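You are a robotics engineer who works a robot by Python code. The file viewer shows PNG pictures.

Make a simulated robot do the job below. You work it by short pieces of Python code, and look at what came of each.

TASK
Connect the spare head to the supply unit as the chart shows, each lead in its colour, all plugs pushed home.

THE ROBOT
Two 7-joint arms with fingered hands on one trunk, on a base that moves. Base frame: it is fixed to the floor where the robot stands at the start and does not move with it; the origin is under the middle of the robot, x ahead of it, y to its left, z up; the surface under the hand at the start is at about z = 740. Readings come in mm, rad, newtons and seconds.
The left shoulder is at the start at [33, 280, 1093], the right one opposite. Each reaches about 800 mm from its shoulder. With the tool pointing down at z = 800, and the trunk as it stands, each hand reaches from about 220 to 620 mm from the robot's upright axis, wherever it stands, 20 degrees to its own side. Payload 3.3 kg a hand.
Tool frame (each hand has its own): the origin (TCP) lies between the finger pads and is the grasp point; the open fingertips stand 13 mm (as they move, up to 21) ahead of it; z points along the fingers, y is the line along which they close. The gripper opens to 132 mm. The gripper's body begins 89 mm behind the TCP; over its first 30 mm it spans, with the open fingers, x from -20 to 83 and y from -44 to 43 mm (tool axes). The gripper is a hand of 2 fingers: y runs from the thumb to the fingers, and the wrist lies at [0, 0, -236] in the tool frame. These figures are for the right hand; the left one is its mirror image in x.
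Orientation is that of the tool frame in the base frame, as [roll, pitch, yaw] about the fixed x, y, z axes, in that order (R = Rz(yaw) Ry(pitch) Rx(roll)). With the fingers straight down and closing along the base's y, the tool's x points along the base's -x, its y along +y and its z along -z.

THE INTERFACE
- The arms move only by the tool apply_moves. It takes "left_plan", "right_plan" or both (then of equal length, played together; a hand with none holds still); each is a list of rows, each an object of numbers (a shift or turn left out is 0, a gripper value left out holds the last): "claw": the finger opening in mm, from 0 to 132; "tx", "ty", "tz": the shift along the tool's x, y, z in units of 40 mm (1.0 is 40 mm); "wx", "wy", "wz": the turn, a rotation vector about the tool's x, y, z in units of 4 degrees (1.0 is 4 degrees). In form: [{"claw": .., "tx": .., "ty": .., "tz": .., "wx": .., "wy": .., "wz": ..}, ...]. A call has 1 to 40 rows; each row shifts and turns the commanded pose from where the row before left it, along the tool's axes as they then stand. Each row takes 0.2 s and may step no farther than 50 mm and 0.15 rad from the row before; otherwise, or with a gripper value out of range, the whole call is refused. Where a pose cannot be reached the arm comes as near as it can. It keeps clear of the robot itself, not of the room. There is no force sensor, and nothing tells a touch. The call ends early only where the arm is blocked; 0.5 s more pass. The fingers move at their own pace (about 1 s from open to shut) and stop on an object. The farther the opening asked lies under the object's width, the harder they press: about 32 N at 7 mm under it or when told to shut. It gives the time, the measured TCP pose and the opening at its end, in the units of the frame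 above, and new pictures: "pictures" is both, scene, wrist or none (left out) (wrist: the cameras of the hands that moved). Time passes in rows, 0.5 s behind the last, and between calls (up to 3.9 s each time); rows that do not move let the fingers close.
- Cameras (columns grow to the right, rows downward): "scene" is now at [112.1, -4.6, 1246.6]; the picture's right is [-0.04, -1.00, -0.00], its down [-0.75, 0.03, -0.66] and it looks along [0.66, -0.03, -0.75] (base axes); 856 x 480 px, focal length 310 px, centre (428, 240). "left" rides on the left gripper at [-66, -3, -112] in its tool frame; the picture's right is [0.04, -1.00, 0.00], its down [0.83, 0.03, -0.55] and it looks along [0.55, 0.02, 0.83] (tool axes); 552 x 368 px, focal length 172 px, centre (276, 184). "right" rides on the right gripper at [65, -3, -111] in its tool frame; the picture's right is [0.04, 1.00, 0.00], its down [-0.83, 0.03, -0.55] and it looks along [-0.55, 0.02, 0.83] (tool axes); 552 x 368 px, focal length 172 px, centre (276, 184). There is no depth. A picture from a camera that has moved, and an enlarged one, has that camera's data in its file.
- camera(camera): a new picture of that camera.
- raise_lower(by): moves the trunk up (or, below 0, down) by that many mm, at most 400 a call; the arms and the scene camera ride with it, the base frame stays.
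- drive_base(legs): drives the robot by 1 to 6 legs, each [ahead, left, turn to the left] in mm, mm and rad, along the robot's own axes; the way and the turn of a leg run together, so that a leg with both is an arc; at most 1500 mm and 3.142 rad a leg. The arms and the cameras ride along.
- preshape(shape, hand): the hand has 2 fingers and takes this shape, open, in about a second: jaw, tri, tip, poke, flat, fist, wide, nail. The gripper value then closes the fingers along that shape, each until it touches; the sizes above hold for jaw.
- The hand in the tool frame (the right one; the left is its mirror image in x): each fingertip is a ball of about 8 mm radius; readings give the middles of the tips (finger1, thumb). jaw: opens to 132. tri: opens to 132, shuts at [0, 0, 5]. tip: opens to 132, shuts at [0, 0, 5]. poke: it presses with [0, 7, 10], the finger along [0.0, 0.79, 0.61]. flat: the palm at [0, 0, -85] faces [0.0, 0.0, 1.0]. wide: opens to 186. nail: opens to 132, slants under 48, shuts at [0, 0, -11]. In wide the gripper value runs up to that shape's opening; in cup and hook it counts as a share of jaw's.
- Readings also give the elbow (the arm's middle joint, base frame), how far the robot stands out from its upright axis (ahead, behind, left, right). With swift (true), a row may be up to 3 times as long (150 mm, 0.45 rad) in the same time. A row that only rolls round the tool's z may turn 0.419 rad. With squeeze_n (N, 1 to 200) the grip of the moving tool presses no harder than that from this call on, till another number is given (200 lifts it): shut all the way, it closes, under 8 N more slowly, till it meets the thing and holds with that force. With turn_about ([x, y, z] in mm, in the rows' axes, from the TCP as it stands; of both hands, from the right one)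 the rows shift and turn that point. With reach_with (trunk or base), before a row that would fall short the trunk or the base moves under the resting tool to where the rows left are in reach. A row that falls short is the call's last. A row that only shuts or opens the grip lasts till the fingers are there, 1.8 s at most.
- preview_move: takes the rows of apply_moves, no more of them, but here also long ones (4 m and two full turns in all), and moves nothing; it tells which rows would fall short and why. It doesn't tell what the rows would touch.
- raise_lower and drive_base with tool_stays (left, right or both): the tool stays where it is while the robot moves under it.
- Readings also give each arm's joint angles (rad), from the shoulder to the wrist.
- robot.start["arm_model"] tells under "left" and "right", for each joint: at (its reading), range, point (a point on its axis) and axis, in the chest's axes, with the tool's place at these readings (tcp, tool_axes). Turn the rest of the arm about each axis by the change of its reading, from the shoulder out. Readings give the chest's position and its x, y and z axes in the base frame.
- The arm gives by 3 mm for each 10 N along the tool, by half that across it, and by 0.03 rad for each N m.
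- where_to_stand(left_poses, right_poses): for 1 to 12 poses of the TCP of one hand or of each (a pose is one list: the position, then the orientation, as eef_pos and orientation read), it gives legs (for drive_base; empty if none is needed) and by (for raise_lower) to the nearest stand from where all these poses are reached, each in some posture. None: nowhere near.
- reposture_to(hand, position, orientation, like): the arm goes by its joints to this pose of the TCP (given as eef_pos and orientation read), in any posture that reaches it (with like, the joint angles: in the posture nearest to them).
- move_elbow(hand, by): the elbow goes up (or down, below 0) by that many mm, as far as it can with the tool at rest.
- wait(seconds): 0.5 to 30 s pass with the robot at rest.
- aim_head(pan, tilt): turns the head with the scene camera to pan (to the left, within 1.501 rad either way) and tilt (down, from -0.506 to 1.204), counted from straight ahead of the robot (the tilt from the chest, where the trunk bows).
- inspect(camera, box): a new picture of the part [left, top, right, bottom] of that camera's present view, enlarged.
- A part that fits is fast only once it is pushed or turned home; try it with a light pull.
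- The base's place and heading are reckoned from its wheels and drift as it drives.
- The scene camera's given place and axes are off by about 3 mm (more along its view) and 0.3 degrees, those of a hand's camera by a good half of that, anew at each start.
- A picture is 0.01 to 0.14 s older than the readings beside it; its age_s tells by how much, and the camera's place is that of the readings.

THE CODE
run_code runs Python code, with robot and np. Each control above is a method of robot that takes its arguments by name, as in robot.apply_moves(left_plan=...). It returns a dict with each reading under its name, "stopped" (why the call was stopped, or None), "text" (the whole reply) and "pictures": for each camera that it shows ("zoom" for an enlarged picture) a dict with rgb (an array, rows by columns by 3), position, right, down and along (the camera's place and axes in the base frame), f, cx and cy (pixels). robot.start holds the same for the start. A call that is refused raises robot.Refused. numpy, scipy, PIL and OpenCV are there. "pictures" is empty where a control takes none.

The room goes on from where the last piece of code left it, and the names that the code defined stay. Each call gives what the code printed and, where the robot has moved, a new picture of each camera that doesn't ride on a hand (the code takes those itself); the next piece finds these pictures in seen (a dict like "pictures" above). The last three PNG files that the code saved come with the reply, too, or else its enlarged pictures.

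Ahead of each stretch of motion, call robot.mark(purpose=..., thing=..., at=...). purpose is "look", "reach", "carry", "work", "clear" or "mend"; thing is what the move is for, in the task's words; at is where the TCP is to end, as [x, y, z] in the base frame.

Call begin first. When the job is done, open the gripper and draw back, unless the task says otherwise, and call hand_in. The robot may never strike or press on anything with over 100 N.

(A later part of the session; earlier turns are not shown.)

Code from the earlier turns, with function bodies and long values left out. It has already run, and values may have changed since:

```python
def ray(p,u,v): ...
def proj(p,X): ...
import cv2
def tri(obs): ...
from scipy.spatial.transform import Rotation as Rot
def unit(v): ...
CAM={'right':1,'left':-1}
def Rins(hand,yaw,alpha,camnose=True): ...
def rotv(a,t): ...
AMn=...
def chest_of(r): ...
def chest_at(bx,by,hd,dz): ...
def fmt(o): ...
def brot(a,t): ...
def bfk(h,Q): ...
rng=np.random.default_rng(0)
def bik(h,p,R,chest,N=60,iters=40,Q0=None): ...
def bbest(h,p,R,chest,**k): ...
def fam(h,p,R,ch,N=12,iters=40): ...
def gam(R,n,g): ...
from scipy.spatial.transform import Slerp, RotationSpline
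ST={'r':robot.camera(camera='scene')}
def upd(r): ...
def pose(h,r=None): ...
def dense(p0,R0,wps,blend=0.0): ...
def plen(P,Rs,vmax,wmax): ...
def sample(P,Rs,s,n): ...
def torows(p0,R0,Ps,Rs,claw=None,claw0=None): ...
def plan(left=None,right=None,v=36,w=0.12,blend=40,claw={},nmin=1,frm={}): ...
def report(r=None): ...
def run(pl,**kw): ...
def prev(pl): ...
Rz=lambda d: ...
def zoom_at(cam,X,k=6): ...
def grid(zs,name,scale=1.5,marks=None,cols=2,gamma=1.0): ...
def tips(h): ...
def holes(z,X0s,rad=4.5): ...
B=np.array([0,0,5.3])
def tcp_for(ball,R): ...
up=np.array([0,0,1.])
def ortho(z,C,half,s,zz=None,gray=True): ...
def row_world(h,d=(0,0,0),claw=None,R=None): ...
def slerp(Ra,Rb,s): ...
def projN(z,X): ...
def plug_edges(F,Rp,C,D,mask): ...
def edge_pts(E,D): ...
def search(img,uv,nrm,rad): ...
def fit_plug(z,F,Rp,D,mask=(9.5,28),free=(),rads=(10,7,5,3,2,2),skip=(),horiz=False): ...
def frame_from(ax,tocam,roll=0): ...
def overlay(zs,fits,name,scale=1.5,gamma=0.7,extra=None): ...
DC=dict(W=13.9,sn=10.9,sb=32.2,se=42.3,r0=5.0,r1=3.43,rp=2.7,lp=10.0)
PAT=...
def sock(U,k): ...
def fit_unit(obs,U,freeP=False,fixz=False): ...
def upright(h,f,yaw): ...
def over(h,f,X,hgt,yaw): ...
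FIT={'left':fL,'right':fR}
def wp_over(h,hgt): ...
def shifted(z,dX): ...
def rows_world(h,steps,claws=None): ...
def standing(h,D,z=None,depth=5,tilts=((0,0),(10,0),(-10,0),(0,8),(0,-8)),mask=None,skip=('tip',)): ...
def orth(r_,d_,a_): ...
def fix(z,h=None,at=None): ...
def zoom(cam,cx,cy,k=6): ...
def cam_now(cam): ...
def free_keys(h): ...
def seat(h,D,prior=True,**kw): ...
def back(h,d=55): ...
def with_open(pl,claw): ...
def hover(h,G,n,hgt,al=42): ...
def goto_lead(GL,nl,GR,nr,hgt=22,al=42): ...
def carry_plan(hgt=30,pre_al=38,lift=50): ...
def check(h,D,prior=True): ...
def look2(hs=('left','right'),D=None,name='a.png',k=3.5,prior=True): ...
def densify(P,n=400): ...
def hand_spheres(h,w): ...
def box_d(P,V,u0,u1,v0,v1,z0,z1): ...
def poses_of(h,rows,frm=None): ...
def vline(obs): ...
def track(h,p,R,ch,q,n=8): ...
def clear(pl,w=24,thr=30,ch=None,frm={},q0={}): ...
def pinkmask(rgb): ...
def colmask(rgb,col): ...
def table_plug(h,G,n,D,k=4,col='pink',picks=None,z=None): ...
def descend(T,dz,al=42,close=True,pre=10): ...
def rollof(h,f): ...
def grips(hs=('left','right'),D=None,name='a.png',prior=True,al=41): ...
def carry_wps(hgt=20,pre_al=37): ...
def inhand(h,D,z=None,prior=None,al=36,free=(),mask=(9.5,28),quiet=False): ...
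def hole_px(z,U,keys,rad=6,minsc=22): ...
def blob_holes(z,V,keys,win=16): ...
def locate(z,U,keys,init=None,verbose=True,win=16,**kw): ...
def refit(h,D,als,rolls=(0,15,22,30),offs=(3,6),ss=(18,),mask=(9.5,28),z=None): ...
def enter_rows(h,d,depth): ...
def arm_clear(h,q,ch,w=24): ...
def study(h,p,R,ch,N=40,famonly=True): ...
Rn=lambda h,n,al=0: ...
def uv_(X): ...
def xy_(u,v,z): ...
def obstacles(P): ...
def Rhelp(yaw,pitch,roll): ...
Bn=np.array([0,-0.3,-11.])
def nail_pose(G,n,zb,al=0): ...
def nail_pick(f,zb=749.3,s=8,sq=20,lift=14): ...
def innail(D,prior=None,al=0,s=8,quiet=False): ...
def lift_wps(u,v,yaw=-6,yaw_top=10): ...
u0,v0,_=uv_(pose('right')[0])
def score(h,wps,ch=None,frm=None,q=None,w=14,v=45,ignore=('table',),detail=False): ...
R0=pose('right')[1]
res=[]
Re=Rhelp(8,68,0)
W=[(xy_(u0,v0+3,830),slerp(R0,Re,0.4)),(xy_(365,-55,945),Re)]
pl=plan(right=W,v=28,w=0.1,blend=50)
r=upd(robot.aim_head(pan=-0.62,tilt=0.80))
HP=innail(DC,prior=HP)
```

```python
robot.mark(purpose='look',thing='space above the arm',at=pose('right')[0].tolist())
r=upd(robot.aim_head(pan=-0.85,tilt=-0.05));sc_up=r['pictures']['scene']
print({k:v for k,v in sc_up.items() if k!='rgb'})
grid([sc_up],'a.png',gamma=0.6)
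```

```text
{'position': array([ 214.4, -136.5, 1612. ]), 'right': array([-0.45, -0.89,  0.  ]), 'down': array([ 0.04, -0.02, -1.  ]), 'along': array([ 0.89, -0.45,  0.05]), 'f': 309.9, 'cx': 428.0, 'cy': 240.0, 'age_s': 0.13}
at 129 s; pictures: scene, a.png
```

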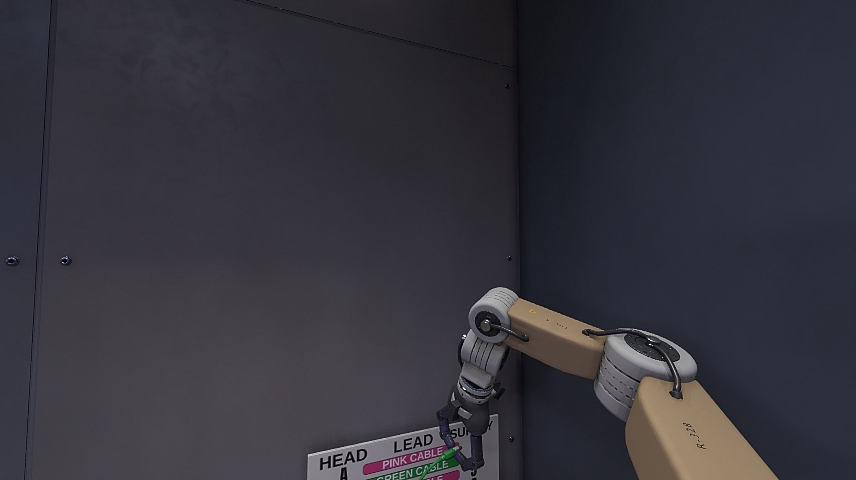

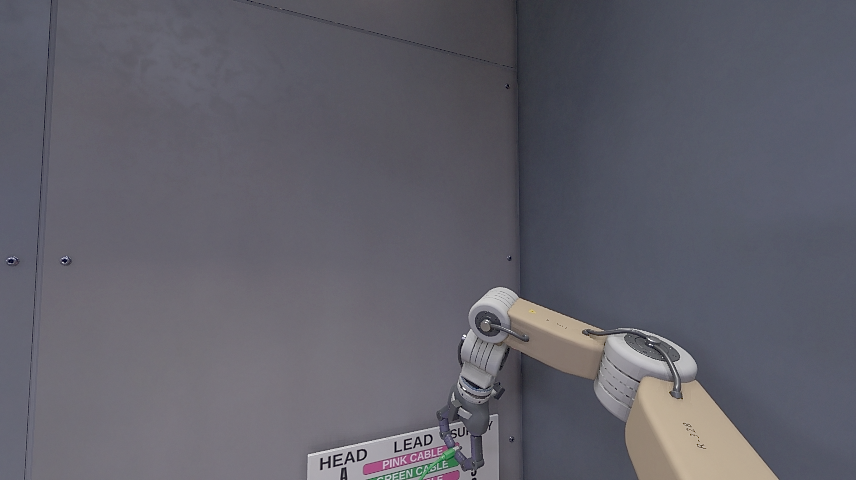

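```python
R0=pose('right')[1];res=[]
for yaw2 in (10,30,50):
    for pit2 in (30,45,60):
        for ut,vt in ((340,-20),(300,-20),(340,20),(300,30)):
            Re=Rhelp(yaw2,pit2,0)
            W=[(xy_(ut,vt,1405),Re)]
            m,c,k,q=score('right',W,v=25);res.append((round(min(m+0.1,c/150),2),round(m,2),round(c),k,yaw2,pit2,ut,vt,q.round(1).tolist()))
res.sort(key=lambda x:-x[0])
for x in res[:6]:print(x)
for hd in (12,4,-6):
    ch=chest_at(116,-99,hd,285)
    for pit in (30,45):print(hd,pit,study('right',xy_(340,-20,1405),Rhelp(10,pit,0),ch))
```

```text
(np.float64(0.1), np.float64(0.0), 36, 'rwall', 10, 45, 300, -20, [2.9, 1.1, -2.2, 1.8, -1.5, 0.1, -0.8])
(np.float64(0.1), np.float64(0.0), 57, 'rwall', 10, 60, 340, -20, [2.9, 0.9, -2.5, 1.4, -1.5, 0.4, -1.1])
(np.float64(0.1), np.float64(0.0), 63, 'rwall', 10, 60, 300, -20, [2.8, 0.8, -2.4, 1.4, -1.5, 0.4, -1.0])
(np.float64(0.1), np.float64(0.0), 21, 'rwall', 30, 45, 300, -20, [2.8, 1.2, -2.0, 1.6, -1.5, 0.2, -1.3])
(np.float64(0.1), np.float64(0.0), 53, 'rwall', 30, 60, 340, -20, [2.9, 0.9, -2.5, 1.2, -1.5, 0.6, -1.6])
(np.float64(0.1), np.float64(0.0), 59, 'rwall', 30, 60, 300, -20, [2.8, 0.9, -2.4, 1.3, -1.5, 0.5, -1.4])
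12 30 m0.11 c-16rwall q[2.3, 1.3, -1.5, 2.0, -1.4, -0.2, -0.9] e[348.0, -612.0, 1449.0]
12 45 m0.14 c22rwall q[2.7, 1.0, -2.1, 1.7, -1.3, 0.1, -0.9] e[349.0, -574.0, 1527.0]
4 30 m0.39 c-15rwall q[2.4, 1.1, -1.8, 1.8, -1.1, -0.2, -0.9] e[311.0, -607.0, 1488.0]
4 45 m0.30 c35rwall q[2.6, 0.8, -2.0, 1.5, -1.2, 0.2, -0.9] e[326.0, -558.0, 1545.0]
-6 30 m0.55 c2rwall q[2.3, 0.8, -1.8, 1.6, -0.9, -0.1, -1.0] e[286.0, -587.0, 1504.0]
-6 45 m0.43 c65rwall q[2.4, 0.5, -2.0, 1.2, -1.0, 0.3, -1.0] e[306.0, -526.0, 1553.0]
at 129 s; pictures: none, as the robot has not moved
```

```python
Re=Rhelp(12,58,0)
pl=plan(right=[(xy_(352,-32,1290),slerp(R0,Re,0.5)),(xy_(325,-15,1410),Re)],v=22,w=0.08,blend=40);r=prev(pl);clear(pl,w=14,thr=90)
if 'short' not in r['text']:
    robot.mark(purpose='carry',thing='green cable',at=xy_(325,-15,1410).tolist())
    r=run(pl);print('elbow u',uv_(np.array(r['right_elbow'])))
    r=upd(robot.aim_head(pan=-0.62,tilt=0.80))
    HP=innail(DC,prior=HP)
    grid([zoom_at('scene',xy_(200,-50,790),3.5)],'b.png',gamma=0.8)
```

```text
{'right_plan': 11} every row is in reach
right fingertips at the last pose, as now bent (base frame): [[684.0, -416.0, 1414.0], [704.0, -412.0, 1428.0]]
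right margin 0.00 {'rwall': (44.7, 3, 23), 'chart': (60.2, 0, 1)} end q [2.93, 0.89, -2.44, 1.48, -1.47, 0.4, -1.03] elb [ 383. -529. 1566.]
left [486.4, 118.2, 1182.0] [-3.139, -0.733, -0.069] w 21.2 q [1.74, 0.31, -1.53, 2.21, -1.47, -0.55, 1.44] elb [275.9, 327.7, 1430.2]
right [698.2, -412.0, 1410.3] [-2.581, -0.004, -1.355] w 9.5 q [2.93, 0.9, -2.42, 1.49, -1.49, 0.39, -1.04] elb [381.5, -530.5, 1567.3]
t 131.5 base [115.8, -99.5, 0.381] chest [124.8, -100.6, 1377.3] stopped None
["right joints allow a turn about the tool's z of: [4.014, -1.92]"]
elbow u [ 476.28  288.86 1567.3 ]
helper F_t [  9.    -0.05 -12.42] alpha -12.0 side -0.3 s 9.1 off 0.5 roll 2 inl 0.65 [[-0.2, 10.7, -11.8], [-0.3, -13.2, -13.1]]
at 137 s; pictures: scene, b.png
```

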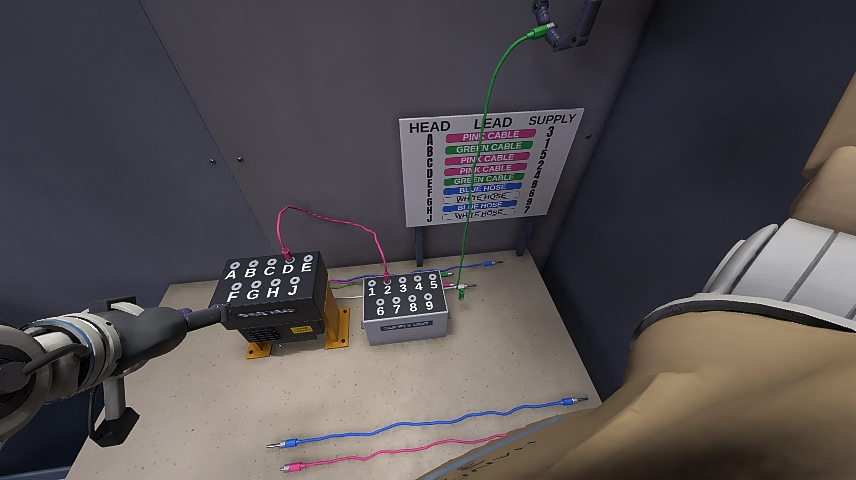

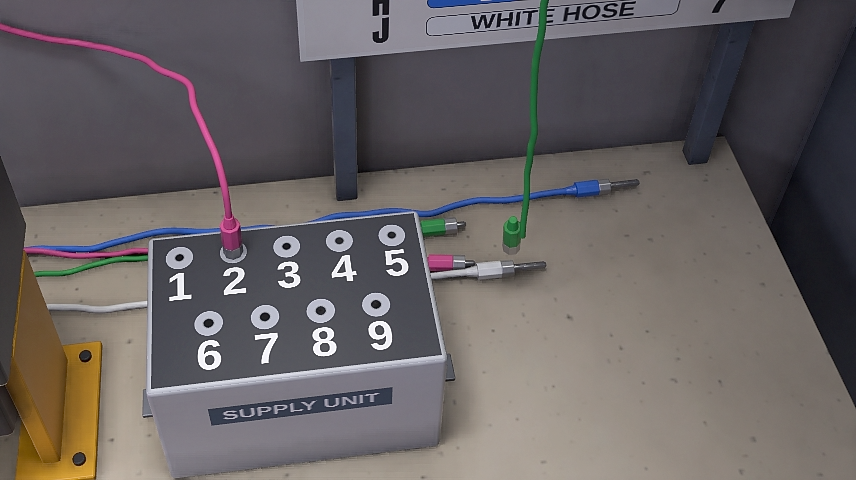

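```python
r=upd(robot.drive_base(legs=[[3,0,np.radians(-27.8)]],tool_stays='right'));report(r)
R0=pose('right')[1];res=[]
for yaw2 in (10,25,40):
    for pit2 in (30,45,60):
        Re=Rhelp(yaw2,pit2,0);e=np.array([520,-170,1405])+Re[:,0]*85
        W=[(xy_(318,130,1410),slerp(R0,Re,0.5)),(e,Re)]
        m,c,k,q=score('right',W,v=25);res.append((round(min(m,c/150),2),round(m,2),round(c),k,yaw2,pit2,q.round(1).tolist()))
res.sort(key=lambda x:-x[0])
for x in res[:5]:print(x)
ch=chest_of(ST['r'])
for p in ([520,-170,772],[520,-170,830],[520,-100,772],[500,-100,772],[480,-100,772]):
    for al in (48,58): print(p,al,[f"{yw}:{fam('left',np.array(p,float),Rins('left',yw,al),ch,N=8)[2]:.2f}" for yw in (-15,-30,-45,-60)])
```

```text
left [547.4, -76.8, 1183.3] [-3.138, -0.734, -0.552] w 21.2 q [1.74, 0.3, -1.52, 2.22, -1.47, -0.55, 1.45] elb [459.0, 208.5, 1428.8]
right [700.6, -412.3, 1411.3] [-2.578, -0.003, -1.356] w 9.1 q [2.35, 0.13, -2.42, 0.69, -1.03, 0.9, -1.13] elb [333.1, -425.6, 1568.1]
t 146.0 base [119.4, -99.7, -0.103] chest [128.2, -100.5, 1378.4] stopped None
(np.float64(0.28), np.float64(0.28), 47, 'rwall', 25, 60, [2.6, 0.3, -1.9, 1.6, -1.1, 0.6, -0.7])
(np.float64(0.27), np.float64(0.27), 46, 'rwall', 40, 60, [2.5, 0.3, -2.0, 1.4, -1.0, 0.7, -1.0])
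(np.float64(0.26), np.float64(0.26), 57, 'rwall', 10, 60, [2.6, 0.3, -1.9, 1.7, -1.2, 0.5, -0.3])
(np.float64(0.18), np.float64(0.3), 27, 'rwall', 10, 45, [2.7, 0.4, -1.8, 2.0, -1.1, 0.2, -0.1])
(np.float64(0.09), np.float64(0.31), 14, 'rwall', 25, 45, [2.6, 0.5, -1.9, 1.9, -1.0, 0.2, -0.5])
[520, -170, 772] 48 ['-15:-0.29', '-30:0.24', '-45:0.35', '-60:0.35']
[520, -170, 772] 58 ['-15:0.02', '-30:0.21', '-45:0.28', '-60:0.29']
[520, -170, 830] 48 ['-15:0.28', '-30:0.43', '-45:0.52', '-60:0.57']
[520, -170, 830] 58 ['-15:0.25', '-30:0.38', '-45:0.45', '-60:0.48']
[520, -100, 772] 48 ['-15:0.40', '-30:0.53', '-45:0.61', '-60:0.63']
[520, -100, 772] 58 ['-15:0.42', '-30:0.51', '-45:0.57', '-60:0.58']
[500, -100, 772] 48 ['-15:0.42', '-30:0.55', '-45:0.63', '-60:0.67']
[500, -100, 772] 58 ['-15:0.44', '-30:0.54', '-45:0.60', '-60:0.62']
[480, -100, 772] 48 ['-15:0.42', '-30:0.56', '-45:0.65', '-60:0.70']
[480, -100, 772] 58 ['-15:0.46', '-30:0.56', '-45:0.62', '-60:0.65']
at 146 s; pictures: scene
```

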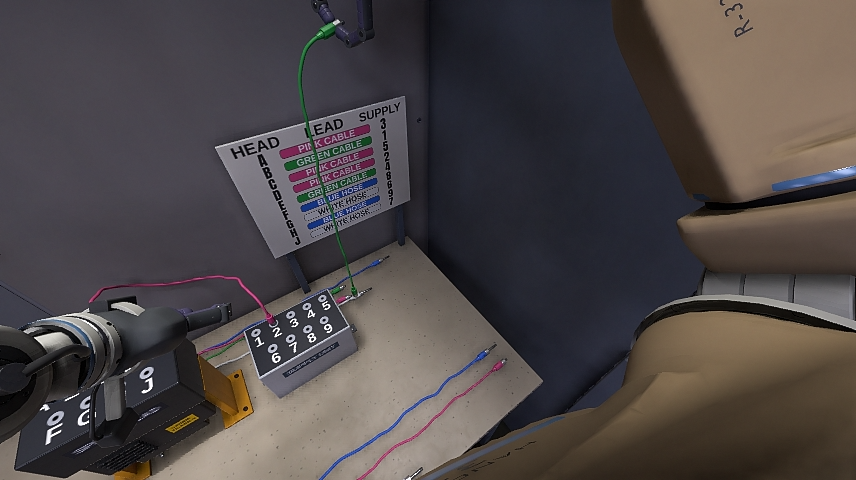

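```python
def smooth_plan(W,n,ramp=8,blend=60,claw={},frm={}):
    """n rows with long speed ramps (one pendulum swing), so that a hanging lead is not set swinging"""
    out={}
    for h,wps in W.items():
        p0,R0=frm.get(h) or pose(h);P,Rs=dense(p0,R0,wps,blend);s=plen(P,Rs,36,0.125)
        rp=ramp[h] if isinstance(ramp,dict) else ramp;m=n[h] if isinstance(n,dict) else n;N=max(n.values()) if isinstance(n,dict) else n
        i=np.arange(m)+0.5;w=np.minimum(1,np.minimum(i,m-i)/rp);u=np.minimum(np.cumsum(w)/w.sum()*s[-1],s[-1])
        rows=torows(p0,R0,np.array([np.interp(u,s,P[:,k]) for k in range(3)]).T,Slerp(s,Rot.from_matrix(Rs))(u).as_matrix(),claw=claw.get(h))
        out[h+'_plan']=rows+[{}]*(N-m)
    return out
def stepsz(pl): return {k:(round(max(np.linalg.norm([r_.get(a,0) for a in ('tx','ty','tz')])*40 for r_ in v)),round(max(np.linalg.norm([r_.get(a,0) for a in ('wx','wy','wz')])*0.0698 for r_ in v),3)) for k,v in pl.items()}
HANG=np.array([500.,-100,0]);Re=Rhelp(22,58,0);eR=HANG+[0,0,1404]+Re[:,0]*85
RT=Rins('left',-32,50);hdir=np.array([np.cos(np.radians(-32)),np.sin(np.radians(-32)),0]);eL=HANG-hdir*85+[0,0,812]
pl=smooth_plan(dict(left=[([470,-50,1000],RT),(eL,RT)],right=[(xy_(322,175,1412),slerp(R0,Re,0.5)),(eR,Re)]),n=dict(left=15,right=24),ramp=dict(left=3,right=8),blend=100,claw=dict(left=30))
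print(stepsz(pl));r=prev(pl);clear(pl,w=30,thr=60)
if 'short' not in r['text']:
    robot.mark(purpose='carry',thing='green cable',at=eR.tolist())
    r=run(pl);r=upd(robot.aim_head(pan=-0.05,tilt=0.9))
    grid([cam_now('left')],'a.png',scale=1.5,gamma=0.8)
```

```text
{'left_plan': (33, np.float64(0.006)), 'right_plan': (23, np.float64(0.013))}
{'left_plan': 24, 'right_plan': 24} every row is in reach
left fingertips at the last pose, as now bent (base frame): [[422.0, -71.0, 807.0], [442.0, -39.0, 808.0]]
right fingertips at the last pose, as now bent (base frame): [[515.0, -186.0, 1406.0], [534.0, -178.0, 1420.0]]
left margin 0.00 {'table': (59.2, 23, 0)} end q [0.94, 0.14, -2.56, 1.57, 0.39, -1.06, 0.26] elb [ 396.  179. 1188.]
right margin 0.14 {'rwall': (46.3, 10, 23)} end q [2.61, 0.16, -1.84, 1.64, -1.07, 0.52, -0.39] elb [ 267. -415. 1627.]
left [428.5, -54.4, 812.1] [3.14, -0.699, -0.558] w 29.3 q [0.93, 0.16, -2.53, 1.58, 0.42, -1.05, 0.2] elb [390.2, 187.6, 1184.8]
right [530.5, -178.9, 1402.6] [-2.58, 0.001, -1.187] w 8.4 q [2.57, 0.17, -1.75, 1.63, -1.16, 0.49, -0.41] elb [271.9, -416.7, 1620.0]
t 153.1 base [119.4, -99.6, -0.103] chest [126.2, -98.9, 1377.0] stopped None
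["left joints allow a turn about the tool's z of: [3.316, -4.887]", "right joints allow a turn about the tool's z of: [3.491, -2.967]"]
at 156 s; pictures: scene, a.png
```

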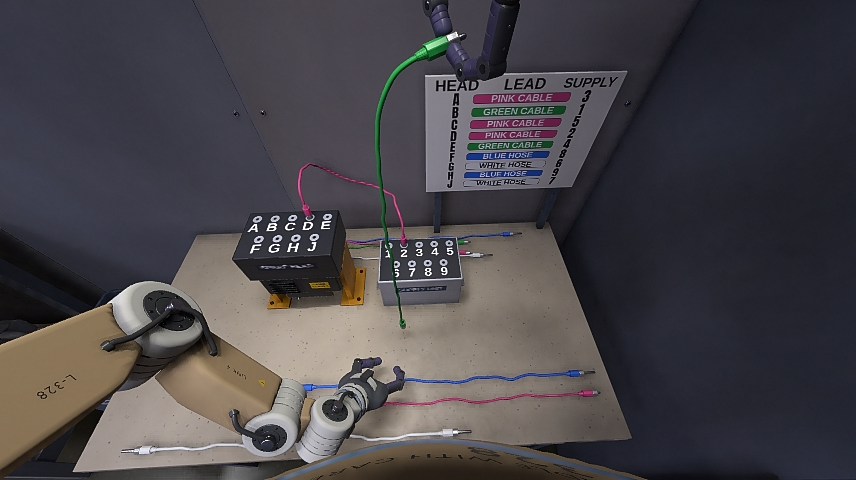

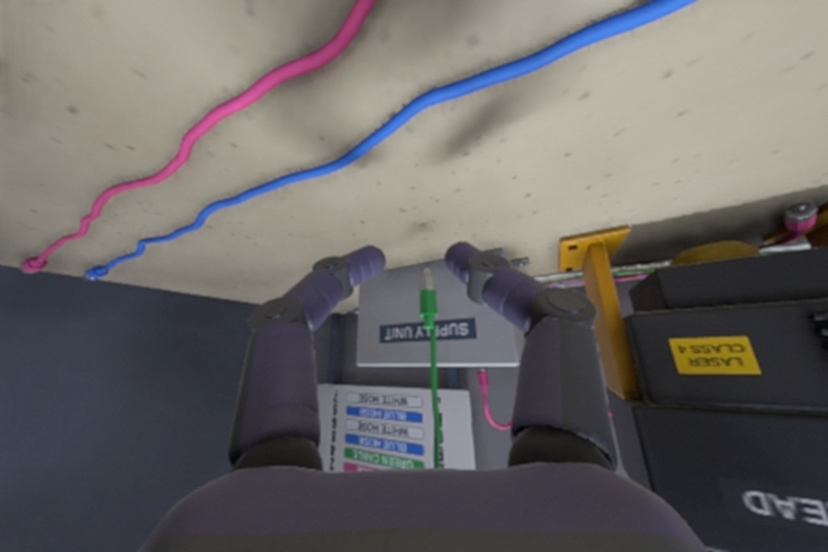

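```python
def hang_fit(h,D,X0,col=None,picks=None,ax0=up,k=6,rolls=(0,15,30),z=None,mask=None,dd=(0,-6,6),quiet=False):
    """X0: rough place of the plug's middle. picks: (tip, relief end) pixels in z"""
    z=z or zoom_at(h,X0,k);d0=(np.array(X0)-z['position'])@z['along'];c0=proj(z,X0);X=np.array(X0,float);ax=unit(ax0)
    if picks is not None:
        (o,a),(o,b)=ray(z,*picks[0]),ray(z,*picks[1]);L=D['lp']+D['se']
        pa=a/(a@z['along'])*d0;t=np.linalg.lstsq(np.c_[b,-ax],pa,rcond=None)[0];pb=b*t[0];sc_=L/np.linalg.norm(pb-pa);ax=unit(pb-pa);X=o+pa*sc_+ax*(D['lp']+22)
    elif col and col!='white':
        m=colmask(z['rgb'],col).astype(np.uint8);r_=int(9*z['f']/d0)|1
        mo=cv2.morphologyEx(cv2.morphologyEx(m,cv2.MORPH_CLOSE,np.ones((3,3),np.uint8)),cv2.MORPH_OPEN,cv2.getStructuringElement(cv2.MORPH_ELLIPSE,(r_,r_)))
        n_,lab,st,cen=cv2.connectedComponentsWithStats(mo)
        if n_>1:
            i=1+np.argmin(np.hypot(*(cen[1:]-c0).T));wd=2*cv2.distanceTransform((lab==i).astype(np.uint8),cv2.DIST_L2,5).max()
            d=14.3*z['f']/wd;o,a=ray(z,*(cen[i]+0.5));X=o+a/(a@z['along'])*d
            if not quiet:print('blob depth',d,'guess',d0)
    out=[];vd=unit(X-z['position'])
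    for e in dd:
        for roll in rolls: out.append(fit_plug(z,X+vd*e-ax*22.5,frame_from(ax,-vd,roll),D,mask=mask))
        if max(f['inl'] for f in out)>0.85:break
    f=max(out,key=lambda f:f['inl']-0.3*f['rms']);f['z']=z
    f['flat']=np.degrees(np.arctan2(f['R'][1,0],f['R'][0,0]))%45
    if not quiet:print('hang tip',f['tip'],'tilt',np.degrees(f['ax'][:2]),'flat yaw mod 45: %.1f inl %.2f rms %.2f'%(f['flat'],f['inl'],f['rms']))
    return f
a=cam_now('left');sc=cam_now('scene');X0,e=tri([(a,428/1.5,302/1.5),(sc,402.5,323)]);print(X0,e)
HF=hang_fit('left',DC,X0,'green');z1=HF['z'];F1=HF
r=upd(robot.wait(seconds=0.5))
HF=hang_fit('left',DC,HF['F']+HF['ax']*22,'green')
overlay([F1['z'],HF['z']],[F1,HF],'a.png',scale=1.3)
```

```text
[ 522.57 -100.37  812.32] [2.5154250578560906, 2.5154250578560298]
blob depth 211.57568 guess 228.80931339890458
hang tip [ 518.39 -100.44  782.17] tilt [-0.96  0.52] flat yaw mod 45: 44.6 inl 0.85 rms 0.23
blob depth 210.067 guess 224.48449322924796
hang tip [509.9  -99.09 782.59] tilt [-0.52  0.52] flat yaw mod 45: 0.3 inl 0.83 rms 0.29
at 164 s; pictures: scene, a.png
```

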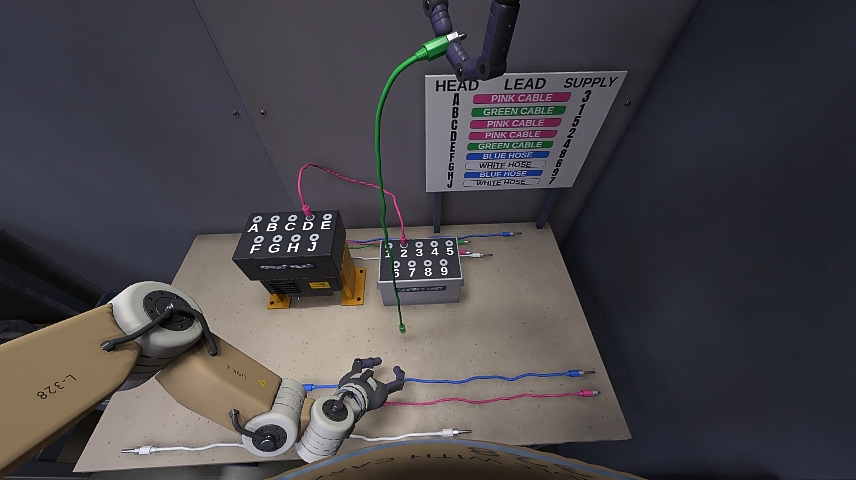

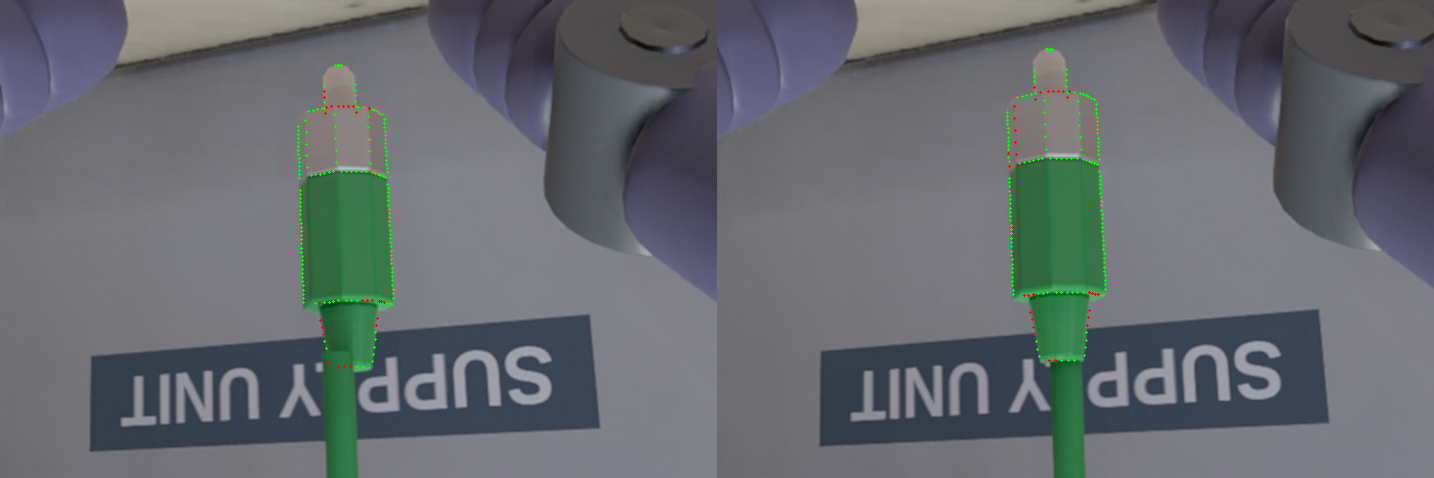

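```python
ALT=50
def take_pose(f,yaw,s=20,back=0,off=-0.8,al=None):
    al=al or ALT
    R=Rins('left',yaw,al);w=np.cross(up,f['ax']);R=(rotv(unit(w),np.arcsin(np.linalg.norm(w))) if np.linalg.norm(w)>1e-6 else np.eye(3))@R
    a=np.radians(al);c=R@np.array([-np.sin(a),0,-np.cos(a)])
    return f['F']+f['ax']*s+c*(back+off)-R@B,R
f0=dict(F=np.array([513,-100,792.]),ax=up)
robot.mark(purpose='reach',thing='green cable',at=take_pose(f0,-45)[0].tolist())
pl=plan(left=[take_pose(f0,-45,back=30)],v=22,w=0.08);r=run(pl)
for i in range(5):
    HF=hang_fit('left',DC,HF['F']+HF['ax']*22,'green',k=5,quiet=True);print(HF['tip'],HF['inl'],HF['flat'])
overlay([HF['z']],[HF],'a.png',scale=1.0)
```

```text
left [488.6, -78.1, 815.7] [-3.14, -0.696, -0.788] w 29.3 q [0.96, 0.27, -2.29, 1.45, 0.2, -0.67, 0.01] elb [399.0, 209.5, 1196.3]
right [530.3, -179.1, 1402.3] [-2.58, 0.001, -1.187] w 8.5 q [2.57, 0.18, -1.75, 1.64, -1.16, 0.49, -0.41] elb [272.3, -421.4, 1619.1]
t 165.6 base [119.4, -99.6, -0.103] chest [126.7, -98.7, 1376.8] stopped None
["left joints allow a turn about the tool's z of: [3.316, -4.887]"]
[ 509.85 -100.    781.99] 0.7880434782608695 43.55080220488031
[ 509.84 -100.02  781.98] 0.8043478260869565 44.017245679736135
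[ 509.88 -100.01  781.97] 0.7717391304347826 43.91316668338635
[ 509.8  -100.02  782.01] 0.8097826086956522 42.99307105717861
[ 509.8  -100.02  782.  ] 0.7989130434782609 43.12693850294306
at 166 s; pictures: scene, a.png
```

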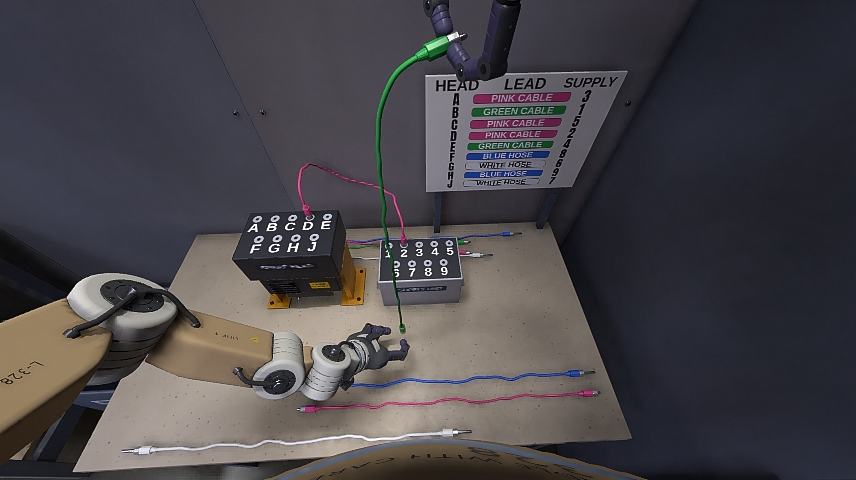

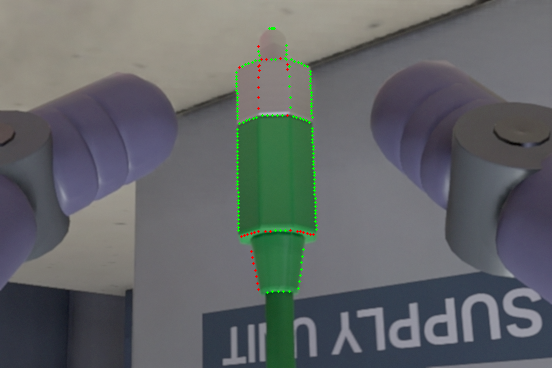

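```python
import inspect as _i
HF=hang_fit('left',DC,HF['F']+HF['ax']*22,'green',k=5)
print({k:v for k,v in HF.items() if k in('F','ax','rms','yaw','phi')}, HF.keys())
print(pose('left'))
```

```text
blob depth 157.26334 guess 158.6915831079751
hang tip [ 509.79 -100.03  782.01] tilt [-0.66  0.16] flat yaw mod 45: 42.8 inl 0.80 rms 0.31
{'F': array([ 509.67, -100.  ,  791.71]), 'rms': np.float64(0.30548772284454273), 'ax': array([-0.01,  0.  ,  1.  ])} dict_keys(['F', 'R', 'D', 'inl', 'rms', 'uv', 'ok', 'tip', 'ax', 'z', 'flat'])
(array([488.6, -78.1, 815.7]), array([[ 0.54, -0.71,  0.45],
       [-0.54, -0.71, -0.45],
       [ 0.64, -0.  , -0.77]]))
at 166 s; pictures: 448_zoom.png
```

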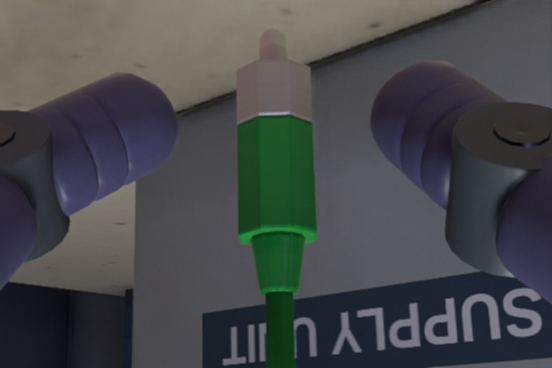

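```python
print(PAT);report()
```

```text
{'A': (0, 0), 'B': (1, 0), 'C': (2, 0), 'D': (3, 0), 'E': (4, 0), 'F': (0.5, 1), 'G': (1.5, 1), 'H': (2.5, 1), 'J': (3.5, 1), 1: (0, 0), 2: (1, 0), 3: (2, 0), 4: (3, 0), 5: (4, 0), 6: (0.5, 1), 7: (1.5, 1), 8: (2.5, 1), 9: (3.5, 1)}
left [488.6, -78.1, 815.7] [-3.14, -0.696, -0.788] w 29.3 q [0.96, 0.27, -2.29, 1.45, 0.2, -0.67, 0.01] elb [399.0, 209.5, 1196.3]
right [530.3, -179.1, 1402.3] [-2.58, 0.001, -1.187] w 8.5 q [2.57, 0.18, -1.75, 1.64, -1.16, 0.49, -0.41] elb [272.3, -421.4, 1619.1]
t 165.6 base [119.4, -99.6, -0.103] chest [126.7, -98.7, 1376.8] stopped None
at 166 s; pictures: none, as the robot has not moved
```

```python
w=take_pose(HF,-45)
robot.mark(purpose='reach',thing='hanging plug of the green lead',at=w[0].tolist())
pl=plan(left=[w],v=10,w=0.06,blend=4)
r=run(pl)
for i in range(3):
    HF=hang_fit('left',DC,HF['F']+HF['ax']*22,'green',k=5,quiet=True);p,R=pose('left')
    print(ST['r']['time_s'],HF['F'],np.degrees(HF['ax'][:2]),'inl %.2f'%HF['inl'],'take-pose minus now',take_pose(HF,-45)[0]-p)
    if i<2: upd(robot.wait(seconds=0.5))
overlay([HF['z']],[HF],'a.png')
```

```text
left [509.2, -97.0, 815.6] [-3.129, -0.707, -0.794] w 29.3 q [0.92, 0.23, -2.19, 1.35, 0.13, -0.63, -0.03] elb [393.7, 197.5, 1191.2]
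right [530.3, -179.3, 1402.2] [-2.58, 0.001, -1.189] w 8.5 q [2.57, 0.18, -1.75, 1.64, -1.16, 0.49, -0.41] elb [271.6, -419.3, 1617.9]
t 166.9 base [119.4, -99.6, -0.103] chest [126.7, -98.9, 1376.6] stopped None
["left joints allow a turn about the tool's z of: [3.316, -4.712]"]
166.9 [510.96 -98.77 791.76] [-1.28  0.81] inl 0.72 take-pose minus now [-0.62  0.41  0.14]
167.6 [510.9  -98.88 791.88] [-1.47  0.94] inl 0.75 take-pose minus now [-0.66  0.06  0.15]
168.1 [510.92 -98.95 791.84] [-1.35  0.93] inl 0.72 take-pose minus now [-0.59 -0.02  0.11]
at 168 s; pictures: scene, a.png
```

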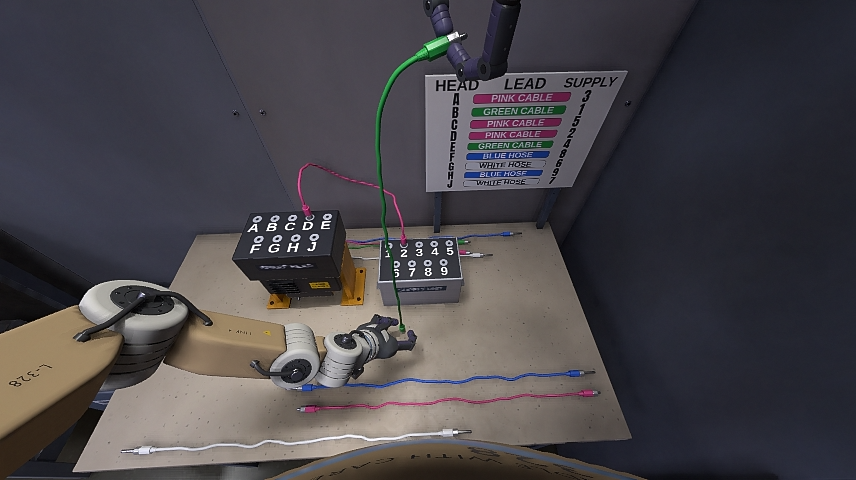

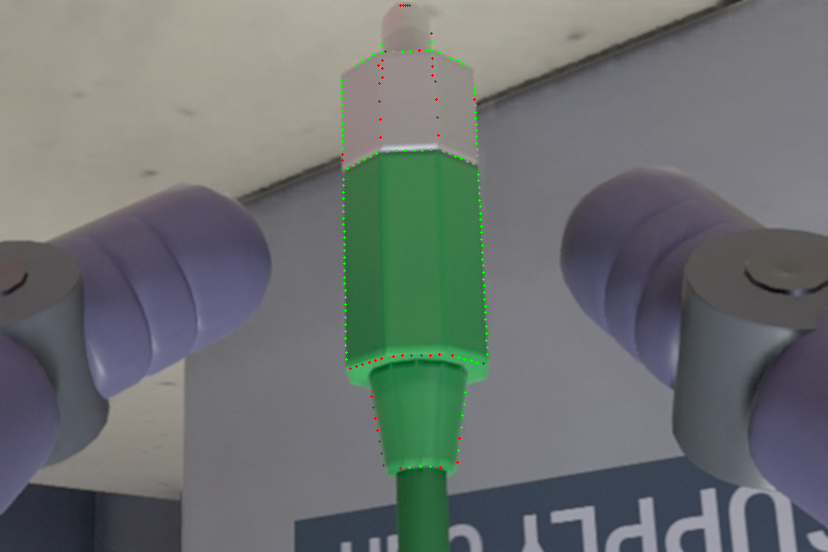

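```python
r=run({'left_plan':[{'claw':0},{},{}]},squeeze_n=200)
p,R=pose('left')
FIT['left']=inhand('left',DC,prior=dict(Ft=R.T@(HF['F']-p),Rt=R.T@HF['R'],al=50),al=50)
HP=innail(DC,prior=HP)
overlay([FIT['left']['z'],HP['z']],[FIT['left'],HP],'a.png',scale=1.2)
print(ST['r']['left_fingertips'])
```

```text
left [509.1, -96.7, 815.7] [-3.129, -0.708, -0.793] w 10.1 q [0.92, 0.23, -2.19, 1.35, 0.13, -0.63, -0.03] elb [394.1, 200.2, 1186.5]
right [530.2, -179.2, 1402.2] [-2.58, 0.001, -1.187] w 8.5 q [2.57, 0.18, -1.75, 1.64, -1.16, 0.49, -0.41] elb [271.6, -419.3, 1617.9]
t 169.8 base [119.4, -99.6, -0.103] chest [126.6, -98.7, 1376.6] stopped None
["left joints allow a turn about the tool's z of: [3.316, -4.712]"]
left tip_t [-20.26   0.06  23.81] alpha 51.8 side -1.8 s 17.4 off -4.5 roll -2 inl 0.66 rms 0.33 
helper F_t [  9.86   0.13 -14.14] alpha -17.1 side 0.1 s 10.4 off -0.1 roll 1 inl 0.61 [[0.3, 11.9, -10.7], [0.2, -12.8, -11.9]]
[[0.3, 12.0, 5.0], [-0.6, -11.5, 2.8]]
at 170 s; pictures: scene, a.png
```

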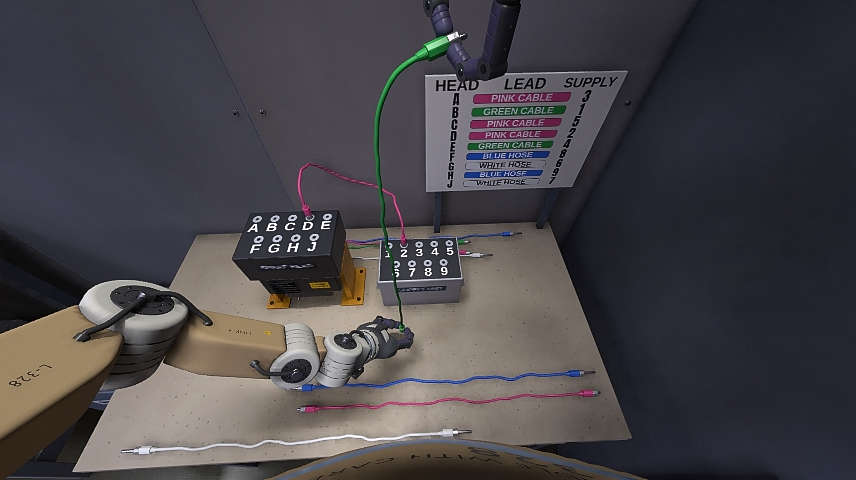

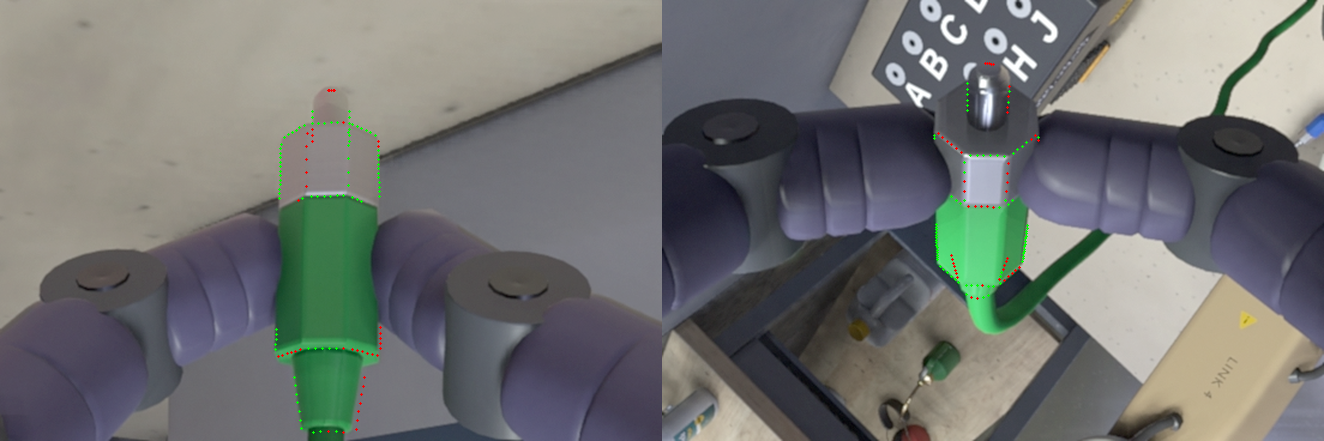

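```python
FIT['left']=refit('left',DC,als=(46,52),rolls=(0,),offs=(-4,-1),ss=(18,20))
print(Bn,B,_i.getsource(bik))
def nail_spheres(w,h='right'):
    S=[]
    for sg in (-1,1):
        S+=[(0,sg*(w/2+8),-11,8.5),(0,sg*(w/2+20),-17,10),(5,sg*(w/2+33),-24,11),(-5,sg*(w/2+33),-24,11),(0,sg*(w/2+36),-42,10),(5,sg*(w/2+36),-58,12),(-5,sg*(w/2+36),-58,12),(0,sg*36,-75,13),(0,sg*22,-110,25)]
    S+=[(0,0,-135,34),(0,0,-175,42),(0,0,-236,52),(69,0,-119,21),(42,0,-122,10)]
    S=np.array(S,float);S[:,0]*=CAM[h];return S
def hand_gap(pl_,pr_,wl=26,wr=9):
    A=hand_spheres('left',wl);Bq=nail_spheres(wr);PA=pl_[0]+A[:,:3]@pl_[1].T;PB=pr_[0]+Bq[:,:3]@pr_[1].T
    d=np.linalg.norm(PA[:,None]-PB[None],axis=2)-A[:,3][:,None]-Bq[:,3][None];i=np.unravel_index(d.argmin(),d.shape);return d.min(),i
def ho_poses(F,yawH,tilt=(0,0),alH=-17,sH=10,dy=-90,alT=50,sT=24):
    """plug with nut face at F, cable end tilted by tilt (deg toward +x,+y): helper and taker poses"""
    ax=unit([np.tan(np.radians(tilt[0])),np.tan(np.radians(tilt[1])),1]);w=np.cross(up,ax);T=rotv(unit(w),np.arcsin(np.linalg.norm(w))) if np.linalg.norm(w)>1e-6 else np.eye(3)
    Rh=T@Rins('right',yawH,alH);Rt=T@Rins('left',yawH+dy,alT);F=np.array(F,float)
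    return (F+ax*sH-Rh@Bn,Rh),(F+ax*sT-Rt@B,Rt)
for sT in (20,22,24):
  for alT in (40,50):
    a,b=ho_poses([570,-130,980],55,sT=sT,alT=alT);print(sT,alT,hand_gap(b,a,26),hand_gap(b,a,10))
import time
t0=time.time();res=[]
qr0=np.array(ST['r']['right_joint angles']);ql0=np.array([1.6,0.1,-2.2,1.5,-0.8,0,0.2])
def evalarm(h,p,R,ch,Q0,N=10):
    Q=np.clip(Q0+rng.normal(size=(N,7))*0.35,*AMn[h]['rng'].T);Q,err,mg,P=bik(h,p,R,ch,Q0=Q,iters=25);best=(-9,None,None,None,None)
    for i in np.where(err<2)[0]:
        c,k=arm_clear(h,Q[i],ch);s=min(mg[i],c/150)
        if s>best[0]:best=(s,mg[i],c,k,Q[i])
    return best
ch=chest_at(119.4,-99.6,-5.9,0)
for x in (500,560):
  for y in (-160,-80,0):
    for z in (900,1000,1100):
      for yawH in (40,60,80):
        a,b=ho_poses([x,y,z],yawH)
        r_=evalarm('right',*a,ch,np.array([1.5,0.3,-1.8,1.6,-1.0,0.3,0.]),N=12);l_=evalarm('left',*b,ch,ql0)
        res.append((min(r_[0],l_[0]),x,y,z,yawH,r_,l_))
res.sort(key=lambda r:-r[0])
for r_ in res[:14]:print(r_[:5],[(round(t[1],2),round(t[2]),t[3],t[4].round(1).tolist()) if t[4] is not None else None for t in r_[5:]])
print(time.time()-t0)
```

```text
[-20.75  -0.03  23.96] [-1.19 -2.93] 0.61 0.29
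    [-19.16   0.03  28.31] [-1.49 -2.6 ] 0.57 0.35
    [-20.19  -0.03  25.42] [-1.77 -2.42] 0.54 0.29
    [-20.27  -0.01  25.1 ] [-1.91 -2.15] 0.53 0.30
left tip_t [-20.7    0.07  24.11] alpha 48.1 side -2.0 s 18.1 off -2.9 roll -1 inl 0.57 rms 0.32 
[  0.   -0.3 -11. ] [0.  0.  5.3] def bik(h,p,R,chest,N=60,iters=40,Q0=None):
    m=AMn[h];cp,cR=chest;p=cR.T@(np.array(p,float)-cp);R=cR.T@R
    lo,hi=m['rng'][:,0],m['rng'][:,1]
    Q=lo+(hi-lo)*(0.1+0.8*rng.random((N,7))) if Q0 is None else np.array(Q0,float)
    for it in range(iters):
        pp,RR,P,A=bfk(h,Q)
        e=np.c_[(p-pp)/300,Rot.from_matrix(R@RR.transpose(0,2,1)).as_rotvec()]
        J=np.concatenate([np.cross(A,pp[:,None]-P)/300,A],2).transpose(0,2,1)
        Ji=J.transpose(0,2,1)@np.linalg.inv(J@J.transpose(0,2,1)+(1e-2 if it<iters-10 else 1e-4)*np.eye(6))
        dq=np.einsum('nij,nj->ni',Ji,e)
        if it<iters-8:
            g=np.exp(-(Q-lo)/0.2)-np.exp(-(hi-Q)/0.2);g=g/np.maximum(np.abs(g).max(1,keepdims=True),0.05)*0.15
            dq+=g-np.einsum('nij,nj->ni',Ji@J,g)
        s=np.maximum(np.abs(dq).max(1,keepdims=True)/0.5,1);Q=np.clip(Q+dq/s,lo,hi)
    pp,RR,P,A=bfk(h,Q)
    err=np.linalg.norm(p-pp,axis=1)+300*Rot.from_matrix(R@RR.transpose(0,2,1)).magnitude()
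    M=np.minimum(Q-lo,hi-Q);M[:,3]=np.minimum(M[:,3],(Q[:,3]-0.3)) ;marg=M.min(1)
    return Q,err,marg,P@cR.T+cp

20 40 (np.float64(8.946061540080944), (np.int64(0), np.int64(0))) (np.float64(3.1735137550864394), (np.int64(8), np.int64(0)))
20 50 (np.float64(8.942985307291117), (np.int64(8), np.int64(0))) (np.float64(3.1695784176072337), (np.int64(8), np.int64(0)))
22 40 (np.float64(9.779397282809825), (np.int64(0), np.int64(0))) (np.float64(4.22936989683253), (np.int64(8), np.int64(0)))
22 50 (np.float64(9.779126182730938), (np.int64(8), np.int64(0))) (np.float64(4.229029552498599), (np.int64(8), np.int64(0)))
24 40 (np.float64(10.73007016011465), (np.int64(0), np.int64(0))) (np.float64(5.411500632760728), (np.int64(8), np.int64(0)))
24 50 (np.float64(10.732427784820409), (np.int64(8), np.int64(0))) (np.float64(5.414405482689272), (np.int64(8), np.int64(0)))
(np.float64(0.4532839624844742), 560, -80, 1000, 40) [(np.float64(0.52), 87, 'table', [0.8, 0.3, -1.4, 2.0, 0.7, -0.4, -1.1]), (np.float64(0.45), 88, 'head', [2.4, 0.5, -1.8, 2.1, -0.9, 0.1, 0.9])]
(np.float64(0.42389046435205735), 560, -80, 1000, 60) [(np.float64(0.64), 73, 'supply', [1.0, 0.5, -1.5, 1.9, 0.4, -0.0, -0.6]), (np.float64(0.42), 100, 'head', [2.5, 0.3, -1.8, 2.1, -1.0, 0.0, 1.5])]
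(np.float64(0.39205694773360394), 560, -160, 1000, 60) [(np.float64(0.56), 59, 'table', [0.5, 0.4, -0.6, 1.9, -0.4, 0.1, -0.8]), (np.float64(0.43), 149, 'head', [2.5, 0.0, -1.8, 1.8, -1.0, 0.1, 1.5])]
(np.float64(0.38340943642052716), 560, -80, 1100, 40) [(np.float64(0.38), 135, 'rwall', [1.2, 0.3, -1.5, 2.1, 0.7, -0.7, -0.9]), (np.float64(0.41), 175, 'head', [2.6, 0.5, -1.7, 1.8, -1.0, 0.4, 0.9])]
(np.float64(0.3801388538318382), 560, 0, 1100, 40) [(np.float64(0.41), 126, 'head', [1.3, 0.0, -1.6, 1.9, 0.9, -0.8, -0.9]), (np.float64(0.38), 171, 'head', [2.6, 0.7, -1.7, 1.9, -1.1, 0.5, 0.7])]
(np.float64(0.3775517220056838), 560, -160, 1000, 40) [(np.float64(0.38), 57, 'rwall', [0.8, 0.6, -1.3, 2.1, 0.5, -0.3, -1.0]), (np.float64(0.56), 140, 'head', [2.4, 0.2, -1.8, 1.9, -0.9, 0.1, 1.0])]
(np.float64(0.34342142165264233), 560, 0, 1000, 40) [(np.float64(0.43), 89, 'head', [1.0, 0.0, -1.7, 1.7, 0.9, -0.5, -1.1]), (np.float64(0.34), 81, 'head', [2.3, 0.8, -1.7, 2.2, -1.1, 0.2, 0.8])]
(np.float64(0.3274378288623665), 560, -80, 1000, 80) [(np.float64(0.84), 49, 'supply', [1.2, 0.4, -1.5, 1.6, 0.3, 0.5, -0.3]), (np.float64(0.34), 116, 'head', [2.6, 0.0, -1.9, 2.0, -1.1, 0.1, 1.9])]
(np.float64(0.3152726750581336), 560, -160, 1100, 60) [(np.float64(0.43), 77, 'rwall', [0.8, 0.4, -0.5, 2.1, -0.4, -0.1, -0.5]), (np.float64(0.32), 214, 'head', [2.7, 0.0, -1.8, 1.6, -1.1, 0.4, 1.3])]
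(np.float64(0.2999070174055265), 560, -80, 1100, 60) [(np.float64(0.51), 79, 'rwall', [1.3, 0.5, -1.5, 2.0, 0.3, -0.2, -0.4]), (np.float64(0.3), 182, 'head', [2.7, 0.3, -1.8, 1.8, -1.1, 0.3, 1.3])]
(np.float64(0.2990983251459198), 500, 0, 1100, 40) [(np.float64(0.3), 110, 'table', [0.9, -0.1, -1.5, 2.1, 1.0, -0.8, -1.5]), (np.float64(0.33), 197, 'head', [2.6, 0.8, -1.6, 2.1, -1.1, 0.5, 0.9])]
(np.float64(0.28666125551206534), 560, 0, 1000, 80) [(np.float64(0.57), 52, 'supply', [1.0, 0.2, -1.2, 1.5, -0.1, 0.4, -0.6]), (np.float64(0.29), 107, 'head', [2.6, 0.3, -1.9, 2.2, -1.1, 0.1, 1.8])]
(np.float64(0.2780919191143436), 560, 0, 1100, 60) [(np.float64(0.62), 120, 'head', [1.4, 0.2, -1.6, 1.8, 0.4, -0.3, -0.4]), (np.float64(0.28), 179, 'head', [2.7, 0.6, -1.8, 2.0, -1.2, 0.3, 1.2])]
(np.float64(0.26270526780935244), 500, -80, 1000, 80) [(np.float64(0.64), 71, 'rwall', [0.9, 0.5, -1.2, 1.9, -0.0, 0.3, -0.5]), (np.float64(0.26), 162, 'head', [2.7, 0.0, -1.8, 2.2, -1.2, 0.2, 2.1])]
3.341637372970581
at 170 s; pictures: 463_zoom.png
```

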